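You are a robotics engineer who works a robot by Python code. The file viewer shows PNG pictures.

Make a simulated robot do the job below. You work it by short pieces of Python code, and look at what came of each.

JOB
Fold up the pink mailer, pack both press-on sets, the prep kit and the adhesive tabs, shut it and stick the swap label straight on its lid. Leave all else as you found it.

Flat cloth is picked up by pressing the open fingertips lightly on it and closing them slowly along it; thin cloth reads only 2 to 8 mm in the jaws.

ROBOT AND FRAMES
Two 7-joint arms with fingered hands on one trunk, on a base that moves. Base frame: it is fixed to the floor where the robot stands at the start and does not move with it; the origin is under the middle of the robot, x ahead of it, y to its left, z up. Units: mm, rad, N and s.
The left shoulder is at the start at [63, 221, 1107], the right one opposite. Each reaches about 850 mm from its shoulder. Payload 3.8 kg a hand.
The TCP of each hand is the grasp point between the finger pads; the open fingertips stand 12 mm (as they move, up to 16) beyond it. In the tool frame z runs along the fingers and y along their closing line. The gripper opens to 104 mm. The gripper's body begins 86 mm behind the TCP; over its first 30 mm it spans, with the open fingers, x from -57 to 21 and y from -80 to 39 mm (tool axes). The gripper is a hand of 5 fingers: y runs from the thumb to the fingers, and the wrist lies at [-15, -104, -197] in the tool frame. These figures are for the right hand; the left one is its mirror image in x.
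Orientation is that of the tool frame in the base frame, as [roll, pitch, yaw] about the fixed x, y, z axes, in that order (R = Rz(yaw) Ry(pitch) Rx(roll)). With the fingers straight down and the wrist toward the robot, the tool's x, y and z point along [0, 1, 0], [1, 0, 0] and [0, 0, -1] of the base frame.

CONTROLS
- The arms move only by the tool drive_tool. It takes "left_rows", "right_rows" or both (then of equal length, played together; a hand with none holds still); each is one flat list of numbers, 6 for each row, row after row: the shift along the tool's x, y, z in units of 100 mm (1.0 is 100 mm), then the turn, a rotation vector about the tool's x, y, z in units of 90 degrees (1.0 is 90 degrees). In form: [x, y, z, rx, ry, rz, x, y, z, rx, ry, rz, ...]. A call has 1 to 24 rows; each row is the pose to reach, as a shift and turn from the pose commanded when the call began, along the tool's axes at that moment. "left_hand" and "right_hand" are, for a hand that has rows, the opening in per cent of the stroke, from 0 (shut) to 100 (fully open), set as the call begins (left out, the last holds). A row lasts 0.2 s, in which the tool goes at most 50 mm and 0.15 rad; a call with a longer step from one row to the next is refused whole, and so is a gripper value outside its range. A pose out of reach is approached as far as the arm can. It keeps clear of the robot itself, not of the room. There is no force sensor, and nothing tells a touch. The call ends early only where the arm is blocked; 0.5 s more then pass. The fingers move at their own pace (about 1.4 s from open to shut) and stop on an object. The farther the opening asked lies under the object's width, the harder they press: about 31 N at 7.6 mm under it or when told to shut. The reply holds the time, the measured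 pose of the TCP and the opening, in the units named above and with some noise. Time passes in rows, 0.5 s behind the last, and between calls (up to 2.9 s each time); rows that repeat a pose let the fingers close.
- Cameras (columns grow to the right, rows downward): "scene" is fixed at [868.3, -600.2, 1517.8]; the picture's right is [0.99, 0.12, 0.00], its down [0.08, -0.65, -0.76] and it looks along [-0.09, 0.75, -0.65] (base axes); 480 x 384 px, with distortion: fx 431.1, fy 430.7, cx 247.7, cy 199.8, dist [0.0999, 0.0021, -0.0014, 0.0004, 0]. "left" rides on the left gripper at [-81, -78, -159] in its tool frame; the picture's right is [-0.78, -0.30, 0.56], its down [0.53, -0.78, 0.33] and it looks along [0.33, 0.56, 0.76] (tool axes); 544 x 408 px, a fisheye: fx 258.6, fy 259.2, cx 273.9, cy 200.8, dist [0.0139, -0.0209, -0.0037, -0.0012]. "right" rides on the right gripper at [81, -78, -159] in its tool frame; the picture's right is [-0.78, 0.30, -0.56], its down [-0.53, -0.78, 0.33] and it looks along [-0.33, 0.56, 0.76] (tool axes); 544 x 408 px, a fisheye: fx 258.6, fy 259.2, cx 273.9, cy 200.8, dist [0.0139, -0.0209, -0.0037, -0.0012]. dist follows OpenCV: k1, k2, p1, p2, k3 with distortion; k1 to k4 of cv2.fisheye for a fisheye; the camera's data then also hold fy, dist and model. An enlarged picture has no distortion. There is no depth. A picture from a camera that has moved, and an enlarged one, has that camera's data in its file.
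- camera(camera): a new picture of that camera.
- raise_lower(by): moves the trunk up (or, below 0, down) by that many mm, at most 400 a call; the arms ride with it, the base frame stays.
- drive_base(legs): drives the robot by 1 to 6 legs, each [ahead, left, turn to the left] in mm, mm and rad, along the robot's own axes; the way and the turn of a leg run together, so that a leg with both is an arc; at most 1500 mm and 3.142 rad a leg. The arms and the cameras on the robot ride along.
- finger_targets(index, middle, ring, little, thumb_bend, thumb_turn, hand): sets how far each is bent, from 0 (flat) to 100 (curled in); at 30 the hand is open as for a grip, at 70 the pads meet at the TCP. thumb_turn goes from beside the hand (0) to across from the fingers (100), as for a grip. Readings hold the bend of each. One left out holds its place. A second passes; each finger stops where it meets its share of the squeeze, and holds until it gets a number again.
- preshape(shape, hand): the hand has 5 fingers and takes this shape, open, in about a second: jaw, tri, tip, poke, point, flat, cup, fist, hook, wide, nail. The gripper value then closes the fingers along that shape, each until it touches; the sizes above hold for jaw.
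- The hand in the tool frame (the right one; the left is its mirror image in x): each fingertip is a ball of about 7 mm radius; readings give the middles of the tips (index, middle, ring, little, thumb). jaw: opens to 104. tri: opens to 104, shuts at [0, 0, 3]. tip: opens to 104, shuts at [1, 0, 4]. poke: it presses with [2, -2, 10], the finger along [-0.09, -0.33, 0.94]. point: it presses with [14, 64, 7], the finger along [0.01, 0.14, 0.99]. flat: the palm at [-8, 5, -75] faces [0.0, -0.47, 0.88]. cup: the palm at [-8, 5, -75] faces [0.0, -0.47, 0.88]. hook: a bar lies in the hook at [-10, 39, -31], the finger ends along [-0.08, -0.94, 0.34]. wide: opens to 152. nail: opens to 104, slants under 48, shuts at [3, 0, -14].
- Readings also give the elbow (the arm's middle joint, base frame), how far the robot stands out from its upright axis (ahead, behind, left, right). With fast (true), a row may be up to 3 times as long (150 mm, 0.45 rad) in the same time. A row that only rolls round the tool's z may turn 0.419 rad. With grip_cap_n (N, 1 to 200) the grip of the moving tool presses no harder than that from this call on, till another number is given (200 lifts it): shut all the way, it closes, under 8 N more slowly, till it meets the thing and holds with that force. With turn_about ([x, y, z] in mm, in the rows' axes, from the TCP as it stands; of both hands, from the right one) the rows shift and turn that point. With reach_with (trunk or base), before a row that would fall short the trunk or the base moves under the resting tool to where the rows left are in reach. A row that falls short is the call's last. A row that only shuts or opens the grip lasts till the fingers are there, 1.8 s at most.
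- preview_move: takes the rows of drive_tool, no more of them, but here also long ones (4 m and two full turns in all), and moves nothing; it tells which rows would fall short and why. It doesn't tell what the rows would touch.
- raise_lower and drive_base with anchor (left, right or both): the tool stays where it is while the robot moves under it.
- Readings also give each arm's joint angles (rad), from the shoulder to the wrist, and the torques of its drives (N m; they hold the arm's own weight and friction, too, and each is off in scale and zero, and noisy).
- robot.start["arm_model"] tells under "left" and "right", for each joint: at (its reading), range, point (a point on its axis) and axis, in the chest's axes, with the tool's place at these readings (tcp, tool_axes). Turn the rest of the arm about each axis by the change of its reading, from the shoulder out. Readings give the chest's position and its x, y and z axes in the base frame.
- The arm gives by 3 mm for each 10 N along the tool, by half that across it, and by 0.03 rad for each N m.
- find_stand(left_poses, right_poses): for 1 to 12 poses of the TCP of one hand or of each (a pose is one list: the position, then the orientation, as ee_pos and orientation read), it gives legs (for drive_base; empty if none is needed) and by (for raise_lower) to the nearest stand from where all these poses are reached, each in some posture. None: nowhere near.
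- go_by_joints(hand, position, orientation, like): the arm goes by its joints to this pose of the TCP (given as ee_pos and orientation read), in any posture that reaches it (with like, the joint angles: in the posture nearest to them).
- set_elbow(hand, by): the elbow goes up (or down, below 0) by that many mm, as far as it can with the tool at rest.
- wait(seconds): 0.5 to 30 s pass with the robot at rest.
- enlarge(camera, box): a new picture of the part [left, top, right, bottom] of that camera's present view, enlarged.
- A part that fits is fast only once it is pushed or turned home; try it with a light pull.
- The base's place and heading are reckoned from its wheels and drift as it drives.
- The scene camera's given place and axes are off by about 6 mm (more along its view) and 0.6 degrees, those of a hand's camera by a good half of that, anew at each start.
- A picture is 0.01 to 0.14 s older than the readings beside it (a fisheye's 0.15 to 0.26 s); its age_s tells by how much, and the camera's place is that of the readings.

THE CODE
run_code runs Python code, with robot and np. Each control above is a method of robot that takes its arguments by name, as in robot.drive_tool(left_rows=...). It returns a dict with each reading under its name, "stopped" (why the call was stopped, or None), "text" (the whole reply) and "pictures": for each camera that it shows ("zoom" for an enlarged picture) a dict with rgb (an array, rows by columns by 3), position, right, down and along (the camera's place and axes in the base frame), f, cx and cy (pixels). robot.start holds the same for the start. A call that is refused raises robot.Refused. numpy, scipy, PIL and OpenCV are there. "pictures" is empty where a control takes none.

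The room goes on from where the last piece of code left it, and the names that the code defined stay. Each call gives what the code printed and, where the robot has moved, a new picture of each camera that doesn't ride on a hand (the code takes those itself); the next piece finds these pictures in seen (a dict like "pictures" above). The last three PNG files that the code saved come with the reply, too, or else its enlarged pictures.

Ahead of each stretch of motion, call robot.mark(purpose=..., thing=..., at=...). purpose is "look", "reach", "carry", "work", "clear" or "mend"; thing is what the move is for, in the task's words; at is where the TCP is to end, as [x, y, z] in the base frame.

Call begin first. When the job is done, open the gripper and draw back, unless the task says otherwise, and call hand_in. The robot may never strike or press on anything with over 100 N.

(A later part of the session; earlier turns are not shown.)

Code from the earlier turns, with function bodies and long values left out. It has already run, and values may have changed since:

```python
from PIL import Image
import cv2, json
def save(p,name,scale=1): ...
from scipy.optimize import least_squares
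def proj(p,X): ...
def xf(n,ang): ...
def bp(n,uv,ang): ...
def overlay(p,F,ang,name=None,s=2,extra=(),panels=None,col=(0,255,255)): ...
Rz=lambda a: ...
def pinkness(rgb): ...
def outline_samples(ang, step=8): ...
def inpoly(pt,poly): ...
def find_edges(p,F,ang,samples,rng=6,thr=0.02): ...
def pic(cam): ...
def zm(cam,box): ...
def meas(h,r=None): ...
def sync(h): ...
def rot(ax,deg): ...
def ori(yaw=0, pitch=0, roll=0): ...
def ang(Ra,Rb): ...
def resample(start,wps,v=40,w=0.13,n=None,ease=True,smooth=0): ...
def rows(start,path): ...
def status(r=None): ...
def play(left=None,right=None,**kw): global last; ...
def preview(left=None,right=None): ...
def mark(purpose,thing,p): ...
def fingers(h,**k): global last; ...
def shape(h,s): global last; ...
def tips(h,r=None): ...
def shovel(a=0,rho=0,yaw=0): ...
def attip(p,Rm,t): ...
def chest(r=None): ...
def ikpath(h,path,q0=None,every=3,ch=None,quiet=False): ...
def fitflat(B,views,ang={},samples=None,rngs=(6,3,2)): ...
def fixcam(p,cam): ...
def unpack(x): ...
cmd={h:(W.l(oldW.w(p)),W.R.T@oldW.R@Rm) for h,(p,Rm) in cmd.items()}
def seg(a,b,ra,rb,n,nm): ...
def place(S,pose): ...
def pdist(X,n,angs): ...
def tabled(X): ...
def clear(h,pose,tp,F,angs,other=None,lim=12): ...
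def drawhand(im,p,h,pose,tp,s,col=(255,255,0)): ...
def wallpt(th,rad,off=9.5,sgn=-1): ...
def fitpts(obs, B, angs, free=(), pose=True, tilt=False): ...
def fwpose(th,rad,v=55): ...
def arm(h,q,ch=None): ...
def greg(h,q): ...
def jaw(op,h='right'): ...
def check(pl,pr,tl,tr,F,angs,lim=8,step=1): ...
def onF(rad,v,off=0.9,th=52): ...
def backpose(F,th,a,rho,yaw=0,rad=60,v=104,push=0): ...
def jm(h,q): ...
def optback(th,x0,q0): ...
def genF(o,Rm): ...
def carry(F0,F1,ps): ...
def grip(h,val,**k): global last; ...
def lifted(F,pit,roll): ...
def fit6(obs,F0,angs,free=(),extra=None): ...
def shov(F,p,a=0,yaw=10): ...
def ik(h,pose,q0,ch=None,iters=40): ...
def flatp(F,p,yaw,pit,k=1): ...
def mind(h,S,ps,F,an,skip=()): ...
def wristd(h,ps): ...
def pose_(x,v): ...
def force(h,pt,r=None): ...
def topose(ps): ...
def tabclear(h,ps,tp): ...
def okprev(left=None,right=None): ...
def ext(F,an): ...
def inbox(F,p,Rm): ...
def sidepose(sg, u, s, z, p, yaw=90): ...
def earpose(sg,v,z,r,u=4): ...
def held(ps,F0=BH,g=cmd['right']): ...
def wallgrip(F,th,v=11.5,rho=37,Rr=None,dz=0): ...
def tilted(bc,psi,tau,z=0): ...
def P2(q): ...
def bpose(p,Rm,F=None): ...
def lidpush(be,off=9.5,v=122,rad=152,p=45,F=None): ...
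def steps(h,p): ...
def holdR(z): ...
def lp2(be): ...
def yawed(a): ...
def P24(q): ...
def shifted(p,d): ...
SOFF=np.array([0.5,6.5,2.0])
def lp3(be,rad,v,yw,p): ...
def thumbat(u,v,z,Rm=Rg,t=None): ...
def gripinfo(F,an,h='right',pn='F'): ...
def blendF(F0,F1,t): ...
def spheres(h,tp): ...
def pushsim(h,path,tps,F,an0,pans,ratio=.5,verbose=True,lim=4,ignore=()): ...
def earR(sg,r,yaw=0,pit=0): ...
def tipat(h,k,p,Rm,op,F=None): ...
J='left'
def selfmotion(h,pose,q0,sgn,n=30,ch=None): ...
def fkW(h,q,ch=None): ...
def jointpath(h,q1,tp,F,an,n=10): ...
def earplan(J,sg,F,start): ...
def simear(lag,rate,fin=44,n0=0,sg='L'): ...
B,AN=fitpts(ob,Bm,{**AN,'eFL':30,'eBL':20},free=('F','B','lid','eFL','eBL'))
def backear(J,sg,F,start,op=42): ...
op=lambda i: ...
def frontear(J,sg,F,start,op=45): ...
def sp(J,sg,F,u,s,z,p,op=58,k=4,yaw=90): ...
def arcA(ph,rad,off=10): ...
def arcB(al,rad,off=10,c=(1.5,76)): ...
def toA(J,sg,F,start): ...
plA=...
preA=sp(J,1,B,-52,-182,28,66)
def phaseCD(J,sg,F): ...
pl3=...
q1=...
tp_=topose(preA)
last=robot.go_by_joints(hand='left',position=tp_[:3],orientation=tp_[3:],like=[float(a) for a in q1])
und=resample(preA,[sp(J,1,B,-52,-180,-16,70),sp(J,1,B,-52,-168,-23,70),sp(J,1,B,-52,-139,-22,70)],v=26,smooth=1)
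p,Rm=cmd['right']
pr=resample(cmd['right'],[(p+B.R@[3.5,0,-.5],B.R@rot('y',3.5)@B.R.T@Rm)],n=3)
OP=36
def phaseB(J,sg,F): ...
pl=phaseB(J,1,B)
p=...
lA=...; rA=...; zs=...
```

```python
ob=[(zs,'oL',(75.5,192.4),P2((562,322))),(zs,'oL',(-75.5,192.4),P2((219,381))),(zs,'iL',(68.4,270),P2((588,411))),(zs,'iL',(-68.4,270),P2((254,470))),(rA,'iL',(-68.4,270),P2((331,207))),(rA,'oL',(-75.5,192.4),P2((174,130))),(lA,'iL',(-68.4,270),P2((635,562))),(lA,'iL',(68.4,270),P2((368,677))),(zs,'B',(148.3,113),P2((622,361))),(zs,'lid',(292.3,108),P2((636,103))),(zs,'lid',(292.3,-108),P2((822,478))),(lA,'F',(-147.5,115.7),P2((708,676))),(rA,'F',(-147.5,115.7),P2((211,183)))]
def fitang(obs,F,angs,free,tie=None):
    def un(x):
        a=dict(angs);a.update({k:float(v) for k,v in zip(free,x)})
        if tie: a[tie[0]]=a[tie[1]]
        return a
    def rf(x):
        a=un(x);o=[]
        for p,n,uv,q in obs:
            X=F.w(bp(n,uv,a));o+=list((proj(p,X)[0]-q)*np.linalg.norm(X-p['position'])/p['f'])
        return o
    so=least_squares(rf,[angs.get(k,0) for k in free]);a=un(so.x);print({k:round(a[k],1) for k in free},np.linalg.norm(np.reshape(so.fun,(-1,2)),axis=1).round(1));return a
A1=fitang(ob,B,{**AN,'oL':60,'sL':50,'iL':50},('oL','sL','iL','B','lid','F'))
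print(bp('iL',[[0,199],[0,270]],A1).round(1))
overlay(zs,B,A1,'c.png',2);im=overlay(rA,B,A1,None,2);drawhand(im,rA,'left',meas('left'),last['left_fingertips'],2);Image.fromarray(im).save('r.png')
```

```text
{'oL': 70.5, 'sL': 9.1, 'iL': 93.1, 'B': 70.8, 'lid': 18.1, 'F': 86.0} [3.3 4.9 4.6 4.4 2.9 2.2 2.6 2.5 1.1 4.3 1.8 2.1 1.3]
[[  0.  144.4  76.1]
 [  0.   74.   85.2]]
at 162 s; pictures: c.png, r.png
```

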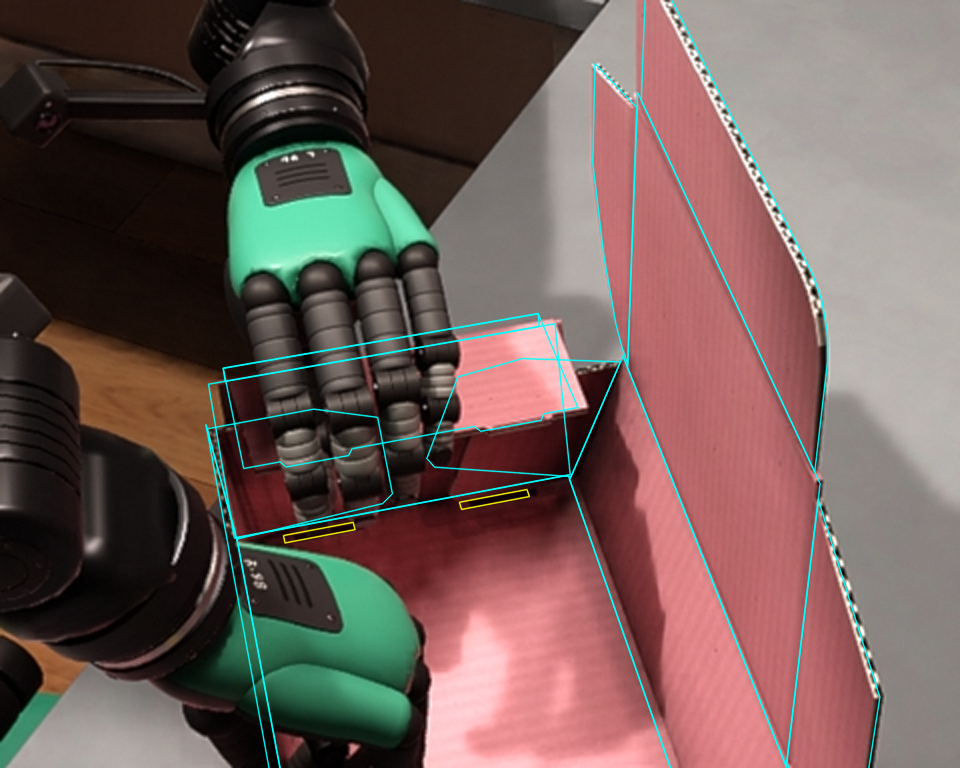

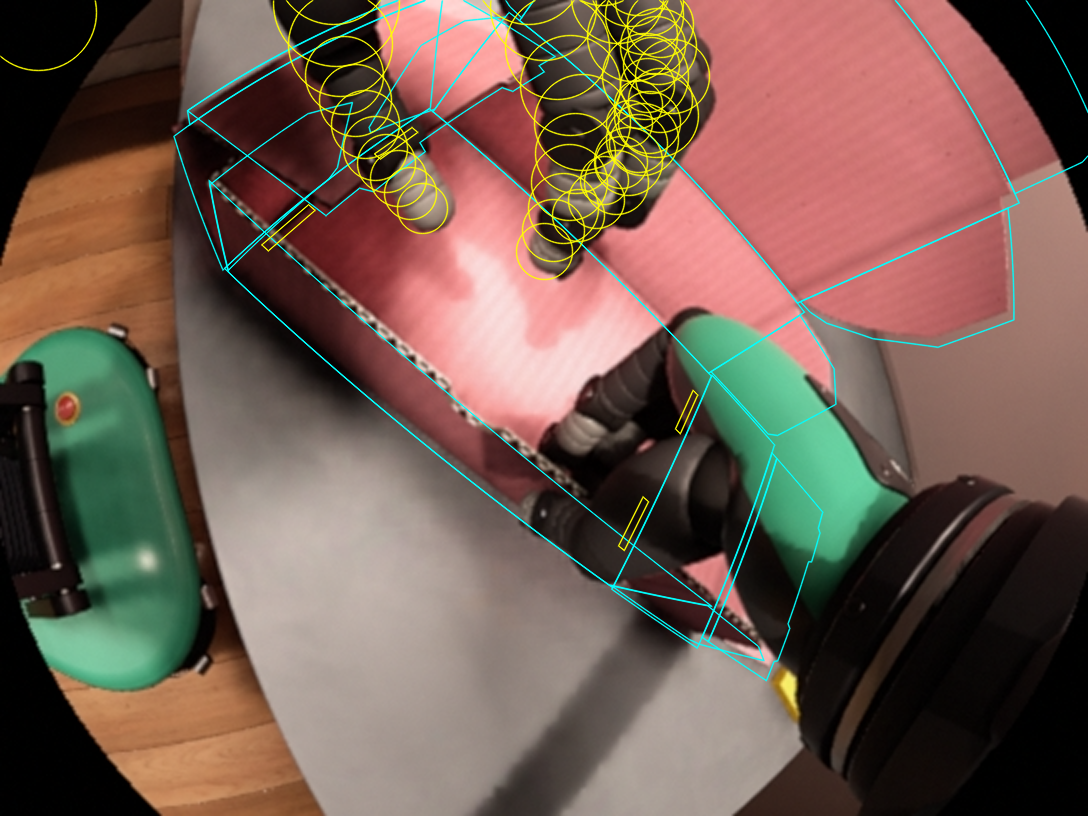

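```python
z1=zm('right',[70,20,170,120]);z2=zm('scene',[222,196,262,232]);z3=zm('left',[290,300,380,408]);save(z1,'a.png',1.7);save(z2,'b.png',2);save(z3,'c.png',1.7)
```

```text
at 162 s; pictures: a.png, b.png, c.png
```

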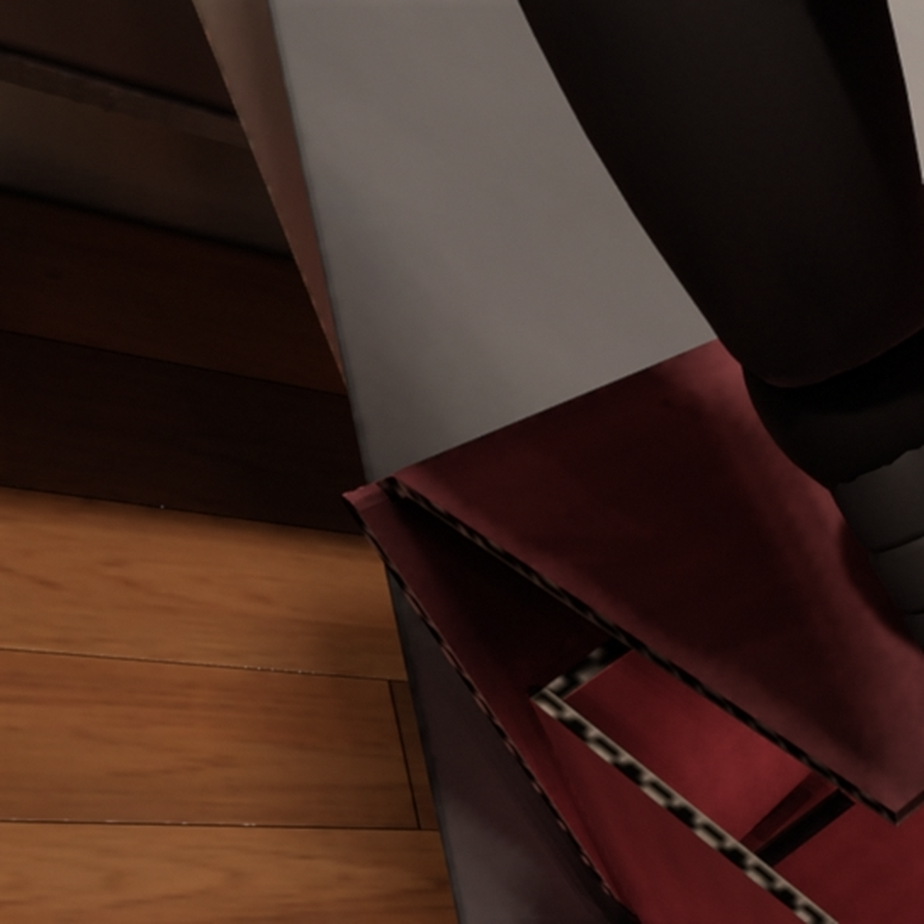

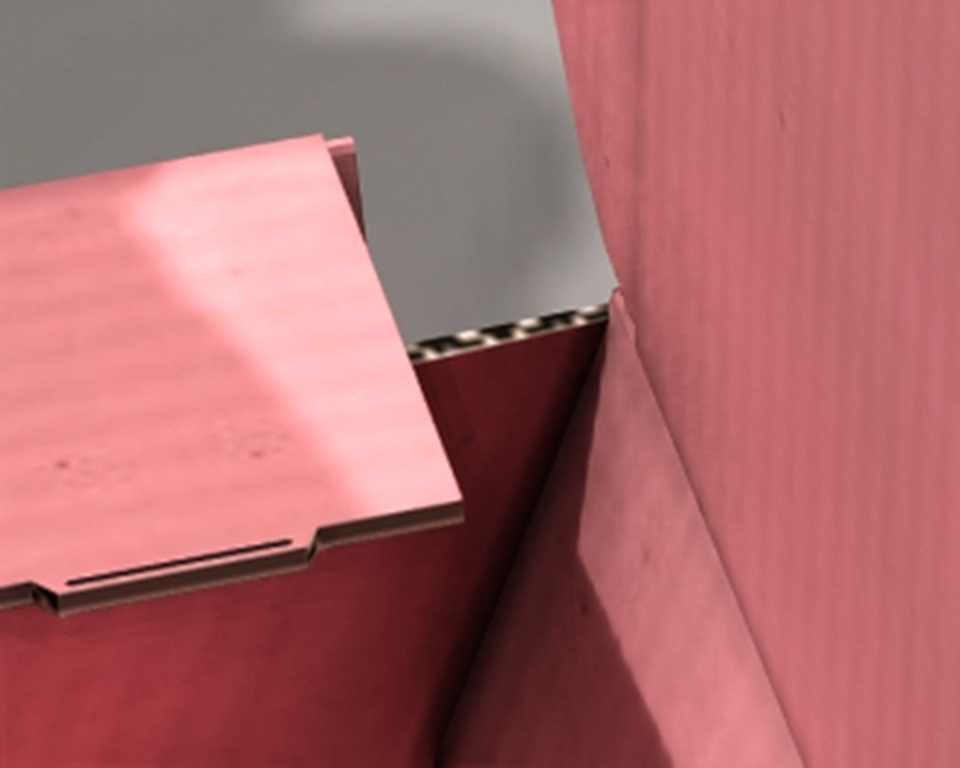

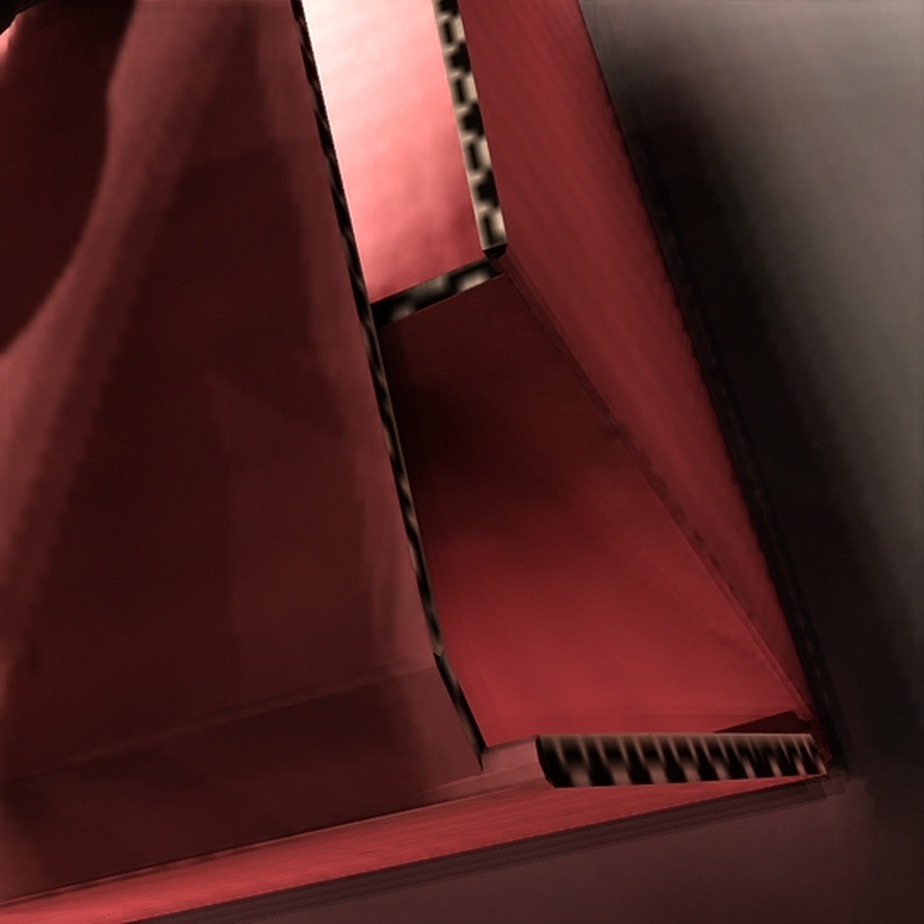

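```python
AN.update(F=86,B=71,lid=18,oL=47,sL=45,iL=6,eFL=75,eBL=72)
w=[sp(J,1,B,-42,60,112,41,OP),sp(J,1,B,-42,42,152,45,OP),sp(J,1,B,-40,-35,162,52,OP),sp(J,1,B,-40,-112,150,62,OP),sp(J,1,B,-38,-128,90,70,OP),sp(J,1,B,-36,-108,36,74,OP)]
pl=resample(cmd['left'],w,v=36,smooth=1);print(len(pl),steps(J,pl))
for i,p in enumerate(pl):
    o=clear(J,p,jaw(OP,J),B,AN,('right',meas('right'),last['right_fingertips']),15)
    if o: print(i,o)
if okprev(left=pl):
    mark('reach','pink mailer (left side wall)',pl[-1][0]);play(left=pl);status()
    lA=pic('left');rA=pic('right');overlay(lA,B,AN,'l.png',2);overlay(rA,B,AN,'r.png',2);zs=shifted(zm('scene',[140,140,300,290]),SOFF);overlay(zs,B,AN,'c.png',2)
```

```text
12 (np.float64(32.7), np.float64(0.074))
0 OTHER index/middle:36
left pos [-153.1  121.4   63.4] err [-0.  -0.7  1.3] roterr [ 0.  -0.1 -0.1] open 36.1 q [-0.35  0.51 -0.22  1.6  -0.36  1.09  0.72]
right pos [ -25.  -114.5   42.3] err [ 4.  -0.7 10.7] roterr [ 0.2 -0.5 -0.2] open 0.0 q [ 0.37  0.42 -0.45  1.76  0.66 -1.36 -0.24]
t 165.0 stopped None
at 165 s; pictures: scene, l.png, r.png, c.png
```

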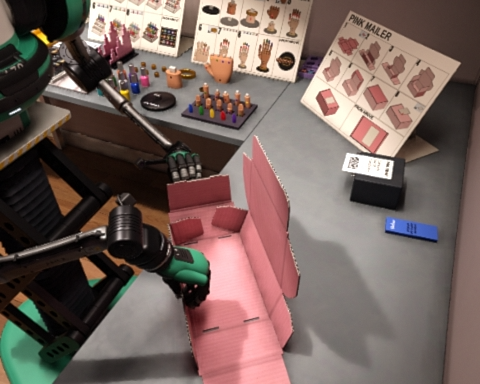

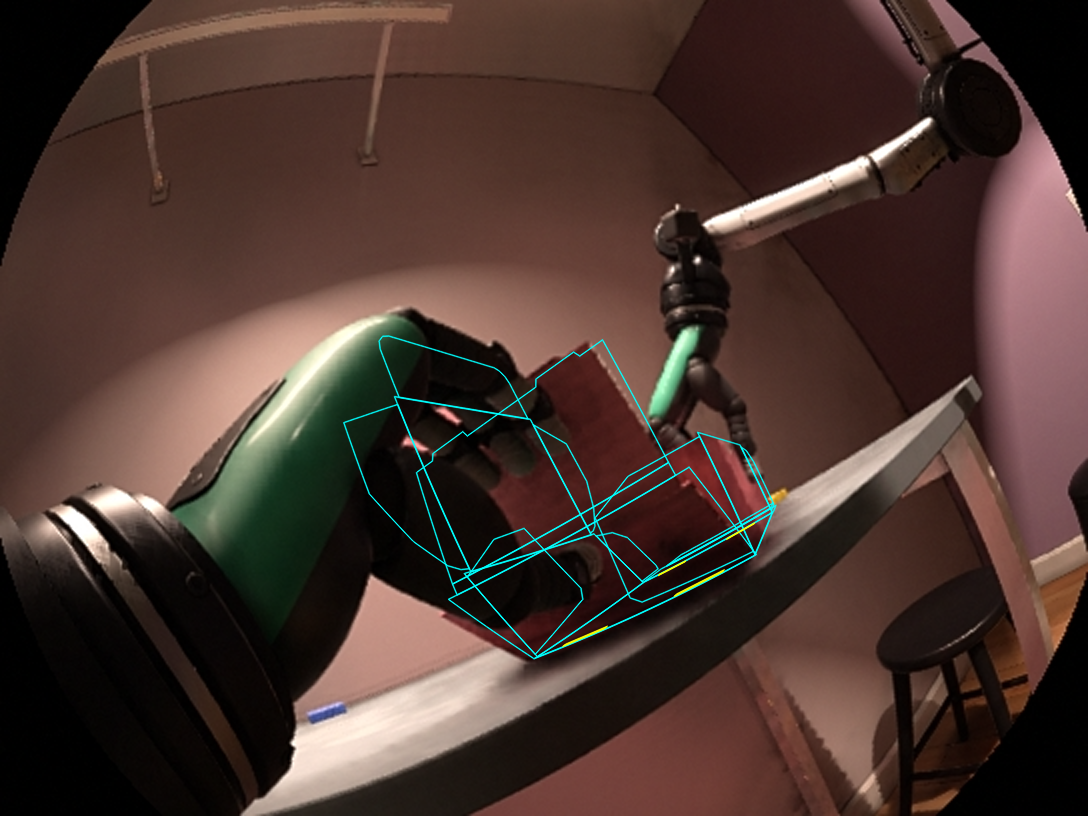

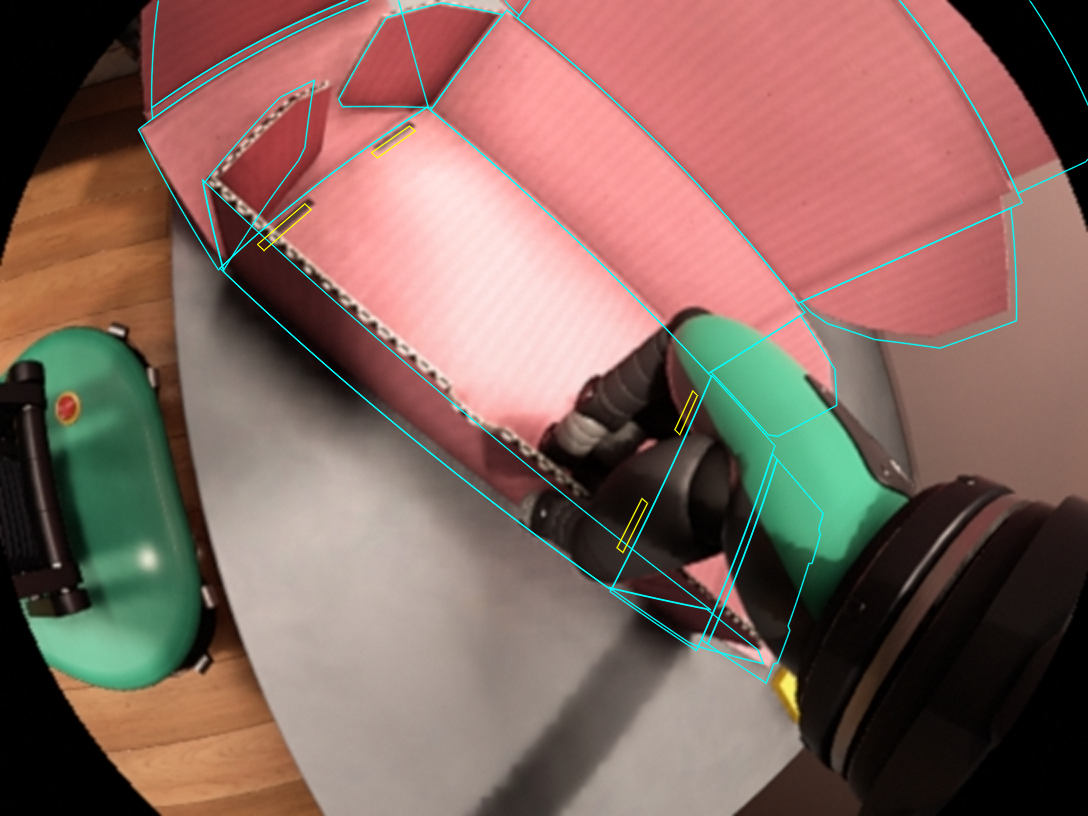

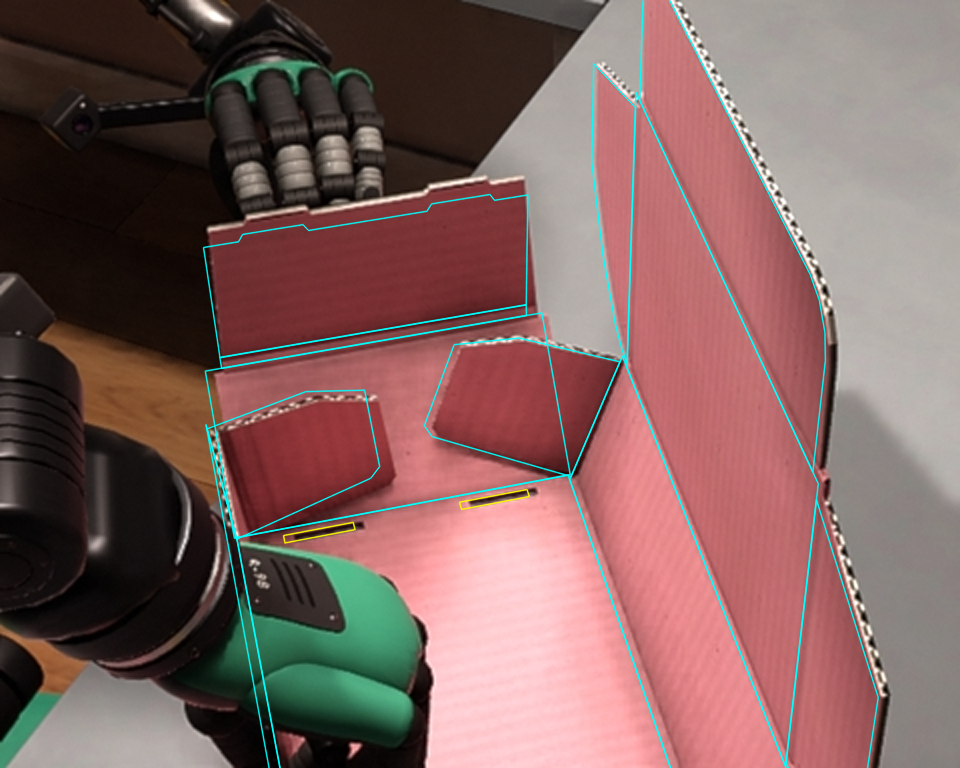

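```python
names=[n for n,v in globals().items() if callable(v) and not n.startswith('_') and getattr(v,'__module__',None) in (None,'__main__','builtins') ]
pS=shifted(pic('scene'),SOFF);pL=pic('left');pR=pic('right')
c=proj(pS,B.w(np.array([[20,40,60.]])))[0];print(c)
zS=shifted(zm('scene',[c[0]-100,c[1]-80,c[0]+100,c[1]+80]),SOFF);print(zS['rgb'].shape)
a=overlay(zS,B,AN,None,2);b=np.ascontiguousarray(cv2.resize(zS['rgb'],None,fx=2,fy=2,interpolation=cv2.INTER_CUBIC))
Image.fromarray(np.hstack([b,a])).save('s.png')
overlay(pL,B,AN,'l.png',2);overlay(pR,B,AN,'r.png',2)
status()
```

```text
[220.53350246 243.40818973]
(384, 480, 3)
left pos [-153.1  121.4   63.4] err [-0.  -0.7  1.3] roterr [ 0.  -0.1 -0.1] open 36.1 q [-0.35  0.51 -0.22  1.6  -0.36  1.09  0.72]
right pos [ -25.  -114.5   42.3] err [ 4.  -0.7 10.7] roterr [ 0.2 -0.5 -0.2] open 0.0 q [ 0.37  0.42 -0.45  1.76  0.66 -1.36 -0.24]
t 165.0 stopped None
at 165 s; pictures: s.png, l.png, r.png
```

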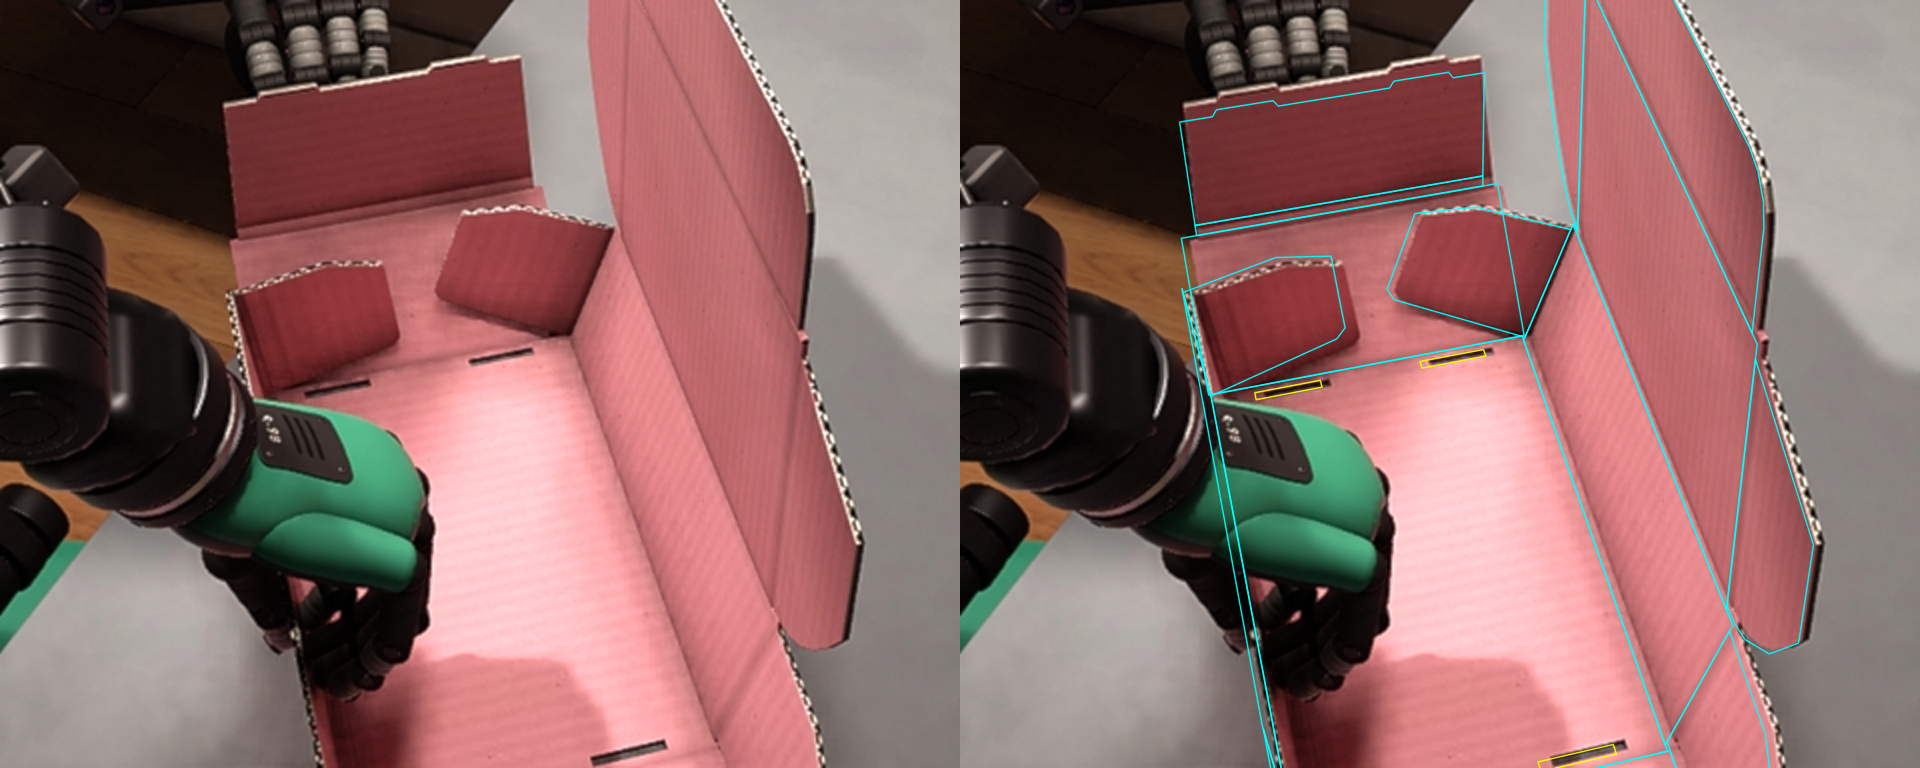

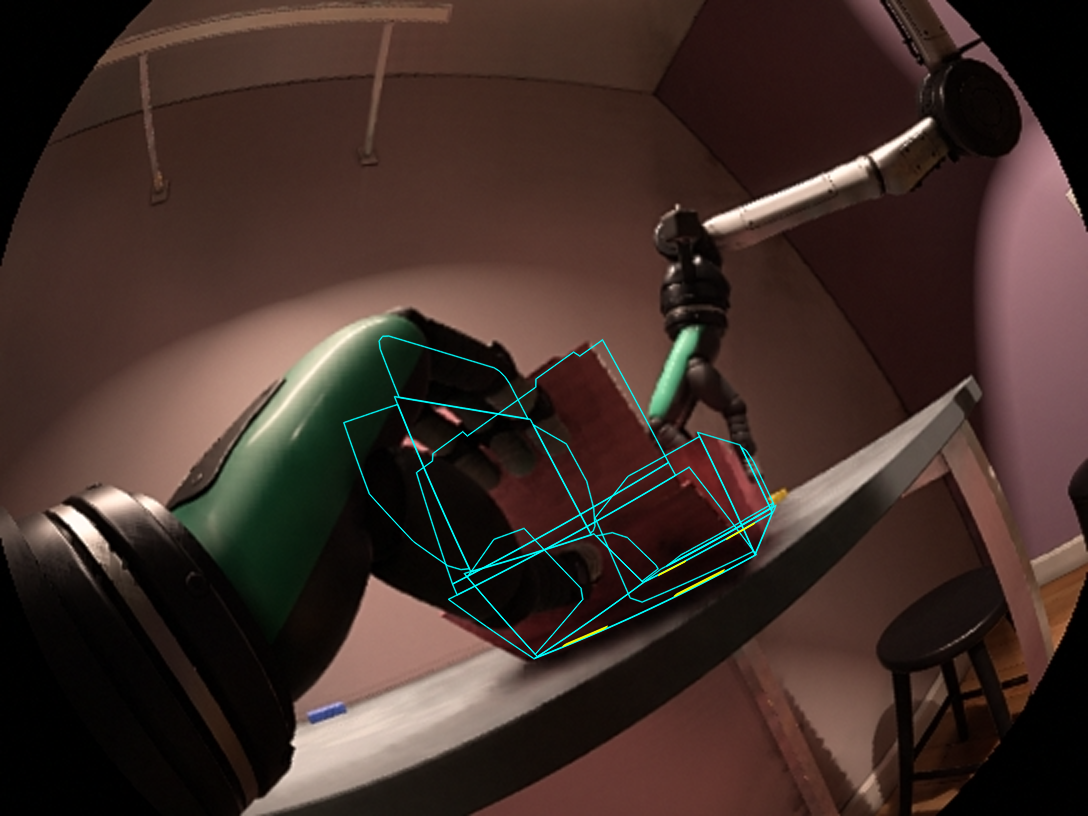

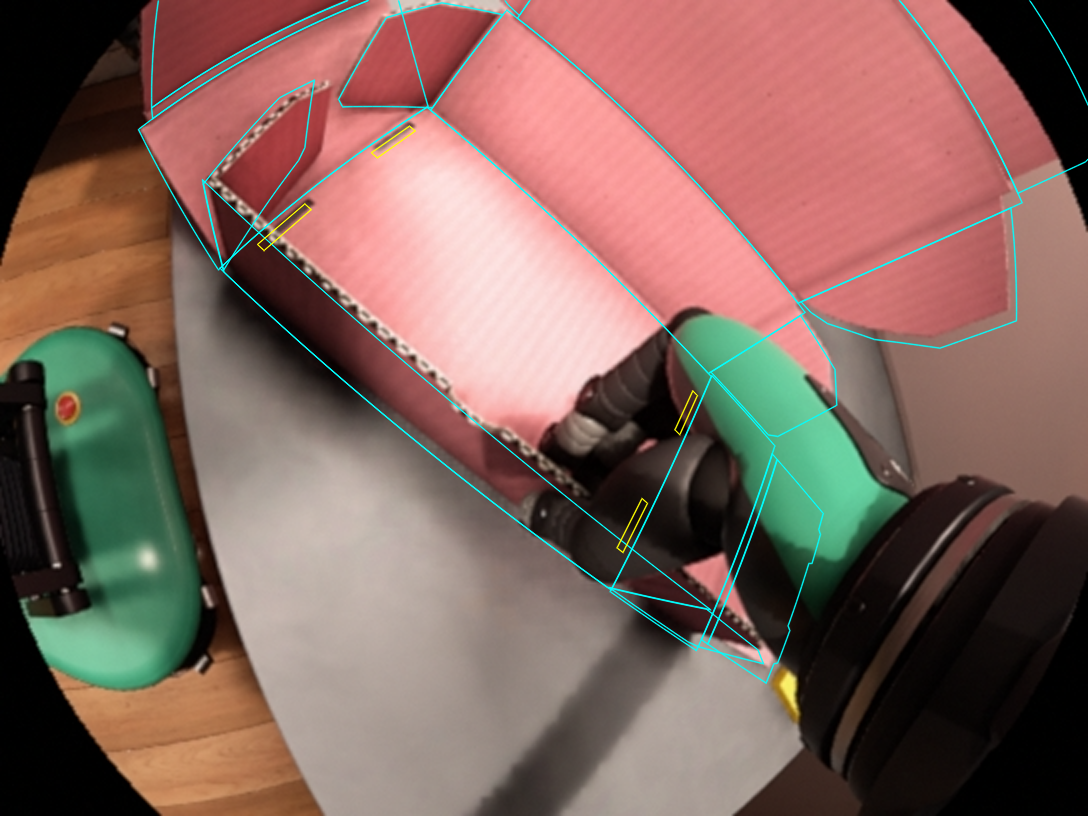

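```python
J='left';print(jaw(36,'left').round(1));print(np.array(last['left_fingertips']))
w=[sp(J,1,B,-39,-74,30,75,OP)]+[sp(J,1,B,u,*arcA(ph,60,11),p,OP) for u,ph,p in ((-38,52,71),(-34,62,64),(-28,72,57),(-22,82,50),(-17,90,42))]+[sp(J,1,B,-14,-11.5,62,32,OP),sp(J,1,B,-12,-11.5,61,21,OP)]
pl=resample(cmd['left'],w,v=14,w=.09,smooth=1);print(len(pl),steps('left',pl))
tl=np.array(last['left_fingertips'])
for i,ps in enumerate(pl):
    T=B.l(tl@ps[1].T+ps[0]);S=spheres('left',tl);m=mind('left',S,ps,B,{**AN},skip=('oL','sL','iL'));k=min(m,key=m.get)
    S2=spheres('right',last['right_fingertips']);D=(np.linalg.norm(place(S,ps)[:,None]-place(S2,meas('right')),axis=2)-S[:,3,None]-S2[:,3]).min()
    print(i,'thumb',np.round([T[4,0],118.5-T[4,1],T[4,2]]),'idx',np.round([T[0,0],118.5-T[0,1],T[0,2]]),'lit',np.round([T[3,0],118.5-T[3,1],T[3,2]]),k,round(m[k]),tabclear('left',ps,tl),round(D))
ikpath('left',pl);print(okprev(left=pl))
print(force('left',meas('left')[0]),force('right',meas('right')[0]))
```

```text
[[ -6.2  24.8   4.1]
 [ 10.7  25.5   4.2]
 [ 26.8  26.1  -0.5]
 [ 42.   28.  -12.5]
 [  0.3 -26.2   3.3]]
[[ -6.5  24.5   3.6]
 [ 11.6  25.5   3.8]
 [ 27.3  26.5   0.3]
 [ 42.8  28.1 -12.3]
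 [ -0.3 -26.8   3.3]]
17 (np.float64(12.3), np.float64(0.081))
0 thumb [ -37. -100.   34.] idx [-44. -86.  83.] lit [   6. -100.   91.] table 29 (29, 117) 216
1 thumb [-38. -89.  32.] idx [-44. -75.  81.] lit [  5. -89.  89.] table 25 (25, 126) 206
2 thumb [-39. -76.  31.] idx [-45. -63.  81.] lit [  4. -77.  88.] table 22 (22, 137) 194
3 thumb [-39. -65.  33.] idx [-45. -50.  82.] lit [  4. -65.  90.] table 22 (22, 146) 182
4 thumb [-39. -54.  37.] idx [-45. -38.  86.] lit [  4. -52.  94.] eFL 24 (26, 155) 169
5 thumb [-37. -45.  41.] idx [-44. -27.  89.] lit [  6. -41.  98.] eFL 18 (32, 164) 158
6 thumb [-35. -39.  46.] idx [-41. -17.  92.] lit [  8. -30. 102.] eFL 15 (38, 173) 148
7 thumb [-31. -34.  50.] idx [-38.  -8.  95.] lit [ 12. -20. 106.] eFL 13 (44, 184) 139
8 thumb [-28. -28.  54.] idx [-34.   1.  96.] lit [ 15. -10. 108.] eFL 7 (47, 197) 129
9 thumb [-24. -22.  56.] idx [-30.  11.  96.] lit [ 19.   0. 109.] eFL 0 (50, 212) 120
10 thumb [-21. -16.  58.] idx [-27.  19.  95.] lit [ 23.  10. 109.] eFL -6 (52, 227) 112
11 thumb [-18. -13.  60.] idx [-24.  26.  94.] lit [ 25.  18. 108.] eFL -7 (53, 243) 106
12 thumb [-16. -12.  61.] idx [-22.  29.  91.] lit [ 27.  22. 106.] eFL -7 (54, 257) 102
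13 thumb [-15. -12.  61.] idx [-21.  31.  89.] lit [ 28.  26. 104.] eFL -6 (55, 272) 99
14 thumb [-14. -12.  61.] idx [-20.  33.  85.] lit [ 29.  29. 101.] eFL -6 (55, 287) 95
15 thumb [-13. -12.  61.] idx [-19.  35.  81.] lit [30. 32. 97.] eFL -6 (55, 302) 90
16 thumb [-13. -12.  61.] idx [-19.  36.  79.] lit [31. 34. 95.] eFL -5 (55, 310) 88
0 [-0.33  0.49 -0.24  1.59 -0.36  1.08  0.72] err 0.0 0.0 elbow [-541.  353.  186.] wrist [-266.  300.   14.]
3 [-0.26  0.45 -0.3   1.57 -0.4   1.02  0.72] err 0.0 0.0 elbow [-525.  340.  176.] wrist [-247.  271.   15.]
6 [-0.22  0.52 -0.36  1.72 -0.47  0.75  0.83] err 0.0 0.0 elbow [-515.  358.  183.] wrist [-228.  253.   60.]
9 [-0.06  0.73 -0.54  1.88 -0.59  0.37  1.09] err 0.0 0.0 elbow [-472.  405.  210.] wrist [-203.  238.  121.]
12 [ 0.5   0.99 -1.13  1.96 -0.64  0.01  1.48] err 0.0 0.0 elbow [-381.  453.  280.] wrist [-178.  217.  173.]
15 [ 1.34  0.96 -1.96  2.   -0.2  -0.21  1.43] err 0.0 0.0 elbow [-292.  447.  375.] wrist [-157.  193.  214.]
16 [ 1.43  0.92 -2.04  2.   -0.08 -0.23  1.38] err 0.0 0.0 elbow [-281.  441.  388.] wrist [-153.  187.  220.]
True
(array([-0.1, -0.4,  0.6]), array([ 0.5 ,  0.09, -0.36, -0.38,  0.08,  0.12, -0.12])) (array([  1.5,   1.6, -17.1]), array([-0.35,  0.33, -0.25,  0.39, -0.08,  0.04, -0.02]))
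at 165 s; pictures: scene
```

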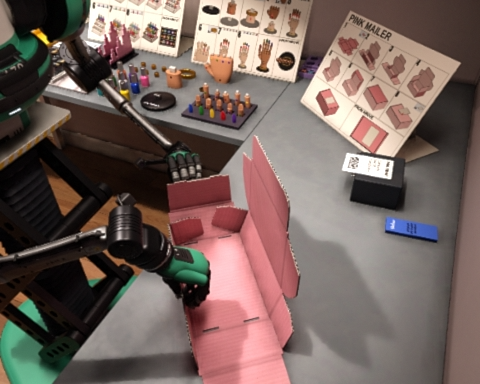

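```python
mark('work','left side wall of the pink mailer',pl[14][0])
play(left=pl[:15]);status()
print(force('left',tips('left')[4]),force('right',meas('right')[0]));print(last['left_fingertips'])
def look(F=None,an=None,box=(20,40,60.),hw=100,cams=('left','right')):
    global pS,zS,pL,pR
    F=F or B;an=an or AN
    pS=shifted(pic('scene'),SOFF);c=proj(pS,F.w(np.array([box],float)))[0]
    c=[np.clip(c[0],hw,480-hw),np.clip(c[1],hw*.8,384-hw*.8)]
    zS=shifted(zm('scene',[c[0]-hw,c[1]-hw*.8,c[0]+hw,c[1]+hw*.8]),SOFF)
    a=overlay(zS,F,an,None,2);b=np.ascontiguousarray(cv2.resize(zS['rgb'],None,fx=2,fy=2,interpolation=cv2.INTER_CUBIC))
    Image.fromarray(np.hstack([b,a])).save('s.png')
    if 'left' in cams: pL=pic('left');overlay(pL,F,an,'l.png',2)
    if 'right' in cams: pR=pic('right');overlay(pR,F,an,'r.png',2)
AN.update(oL=89,sL=43,iL=45,eFL=88,eBL=88);look()
```

```text
left pos [-68.4  43.4  83.1] err [-1.  -0.1  6.3] roterr [-0.3 -0.8  0.2] open 35.9 q [ 1.11  1.02 -1.73  2.01 -0.37 -0.17  1.47]
right pos [ -25.2 -114.8   42.3] err [ 3.7 -1.  10.7] roterr [ 0.2 -0.7 -0.3] open 0.2 q [ 0.37  0.42 -0.45  1.75  0.66 -1.36 -0.24]
t 168.5 stopped None
(array([  7.3,  -3.3, -10.2]), array([ 0.5 , -0.05,  0.22, -0.77, -0.05,  0.69, -0.27])) (array([ -1.2,   1.9, -15.2]), array([-0.19, -0.14, -0.31,  0.38, -0.11, -0.  , -0.07]))
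[[-6.4, 25.5, 4.2], [9.5, 26.0, 3.8], [27.3, 26.5, 0.3], [42.8, 28.1, -12.3], [-0.3, -26.8, 3.3]]
at 168 s; pictures: scene, s.png, l.png, r.png
```

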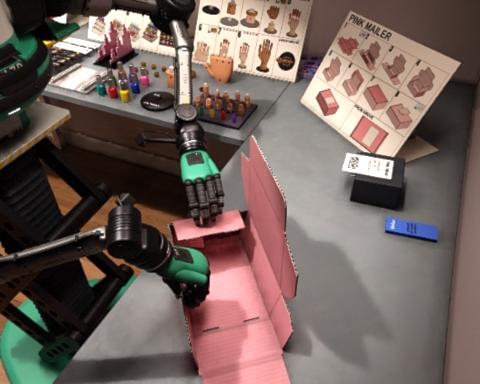

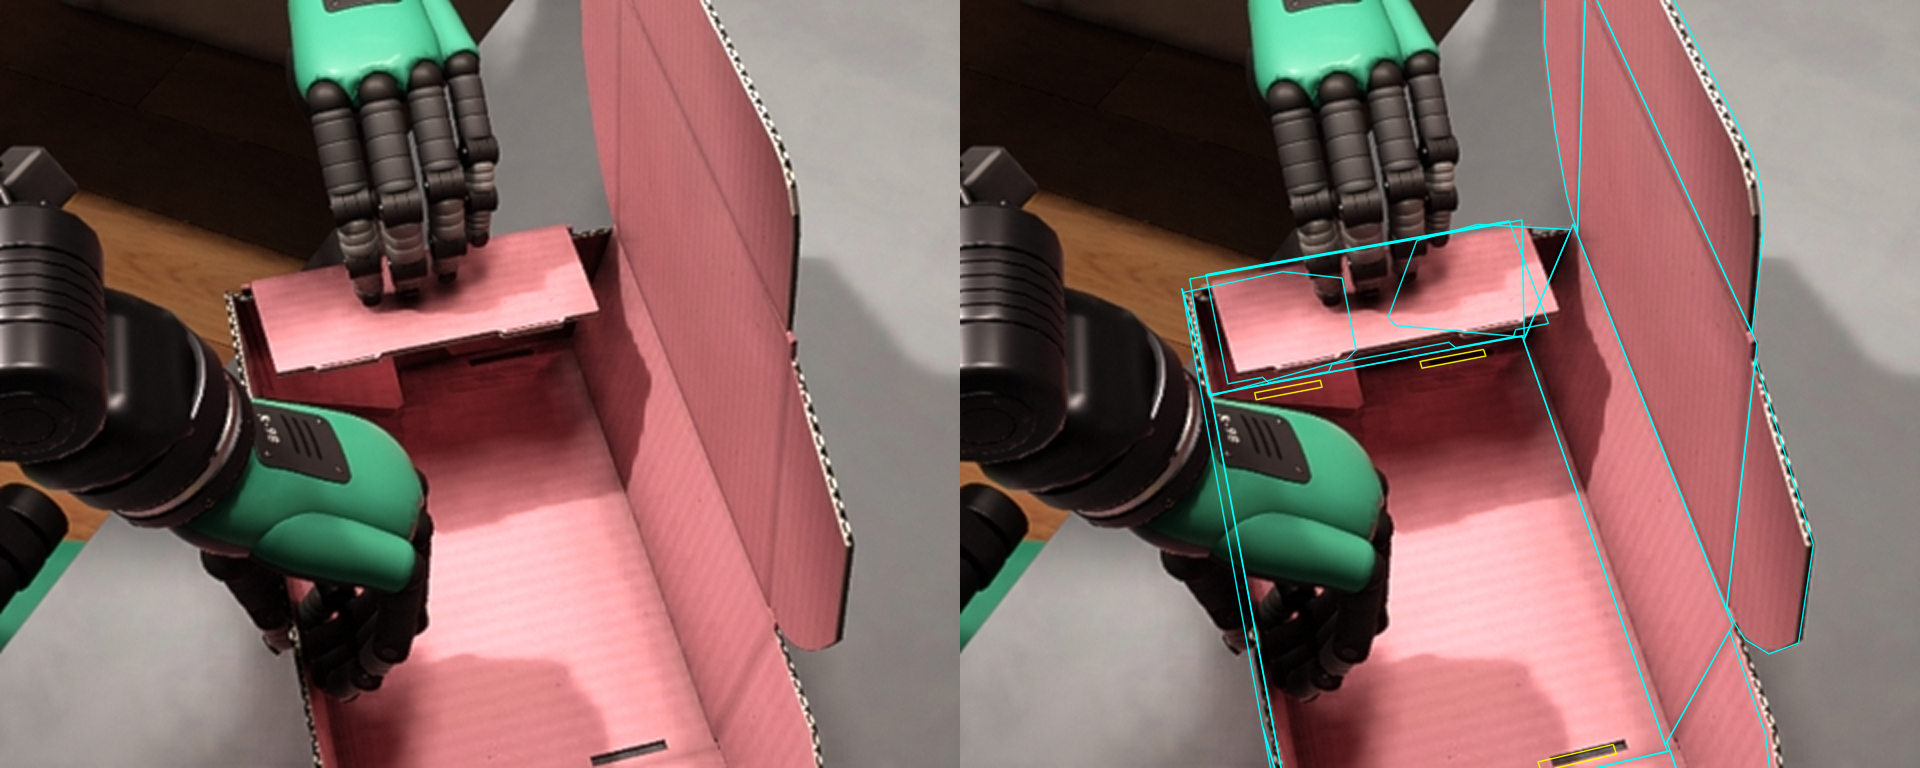

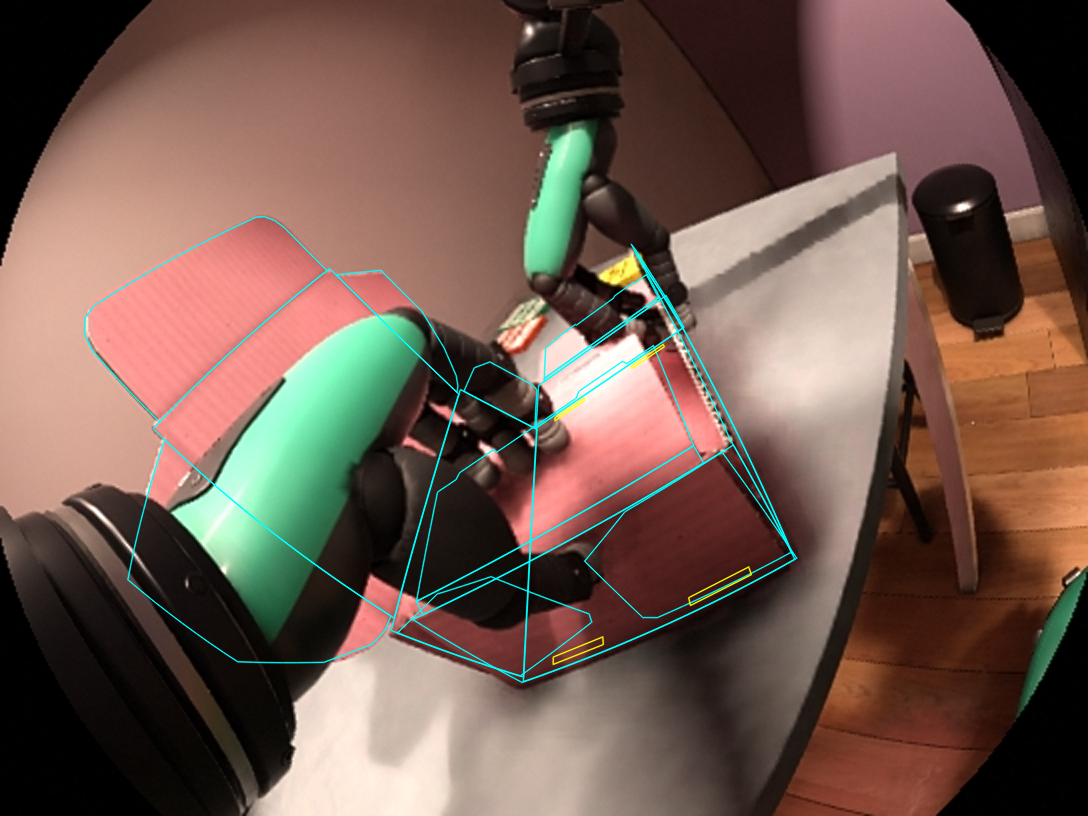

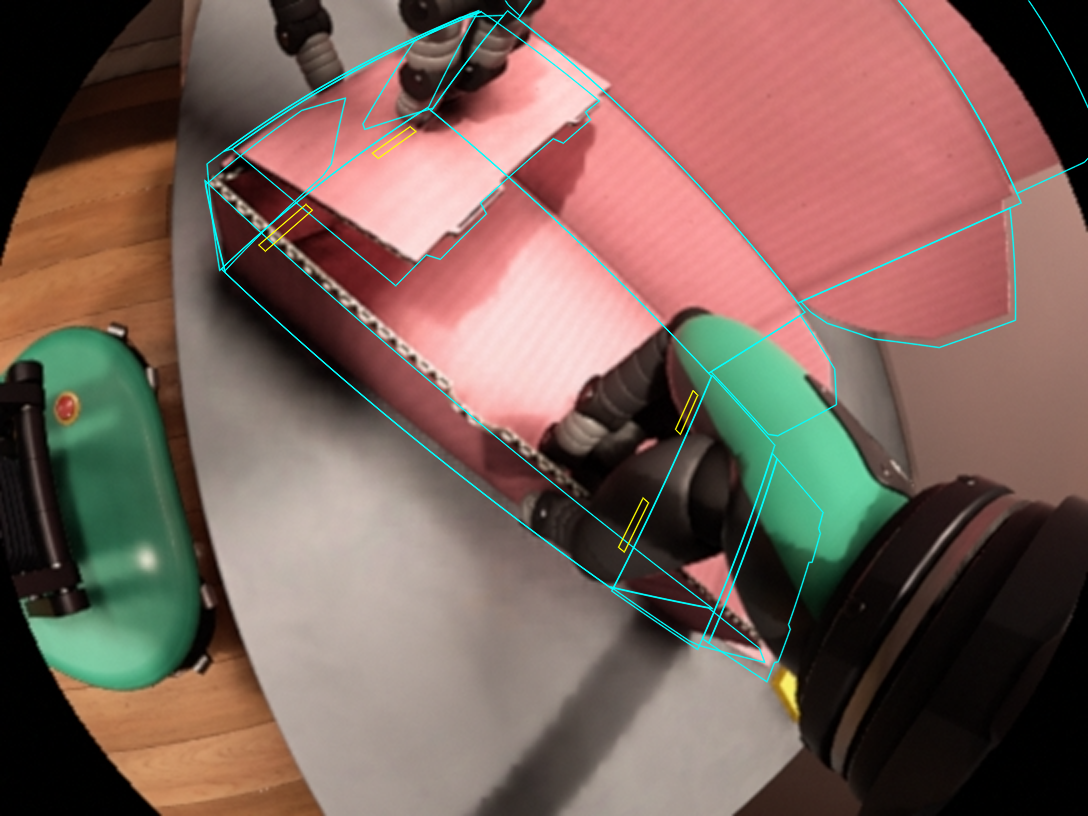

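```python
c=proj(pS,B.w(np.array([[0,100,50.]])))[0]
z1=shifted(zm('scene',[c[0]-50,c[1]-40,c[0]+50,c[1]+40]),SOFF)
def bright(p,g=.6): 
    q=dict(p);q['rgb']=(255*(p['rgb']/255.)**g).astype(np.uint8);return q
save(bright(z1),'s.png',2)
z2=zm('right',[90,0,320,172]);save(bright(z2),'r.png',2)
z3=zm('left',[170,200,410,380]);save(bright(z3),'l.png',2);print(z1['rgb'].shape,z2['rgb'].shape,z3['rgb'].shape)
```

```text
(384, 480, 3) (544, 544, 3) (544, 544, 3)
at 168 s; pictures: s.png, r.png, l.png
```

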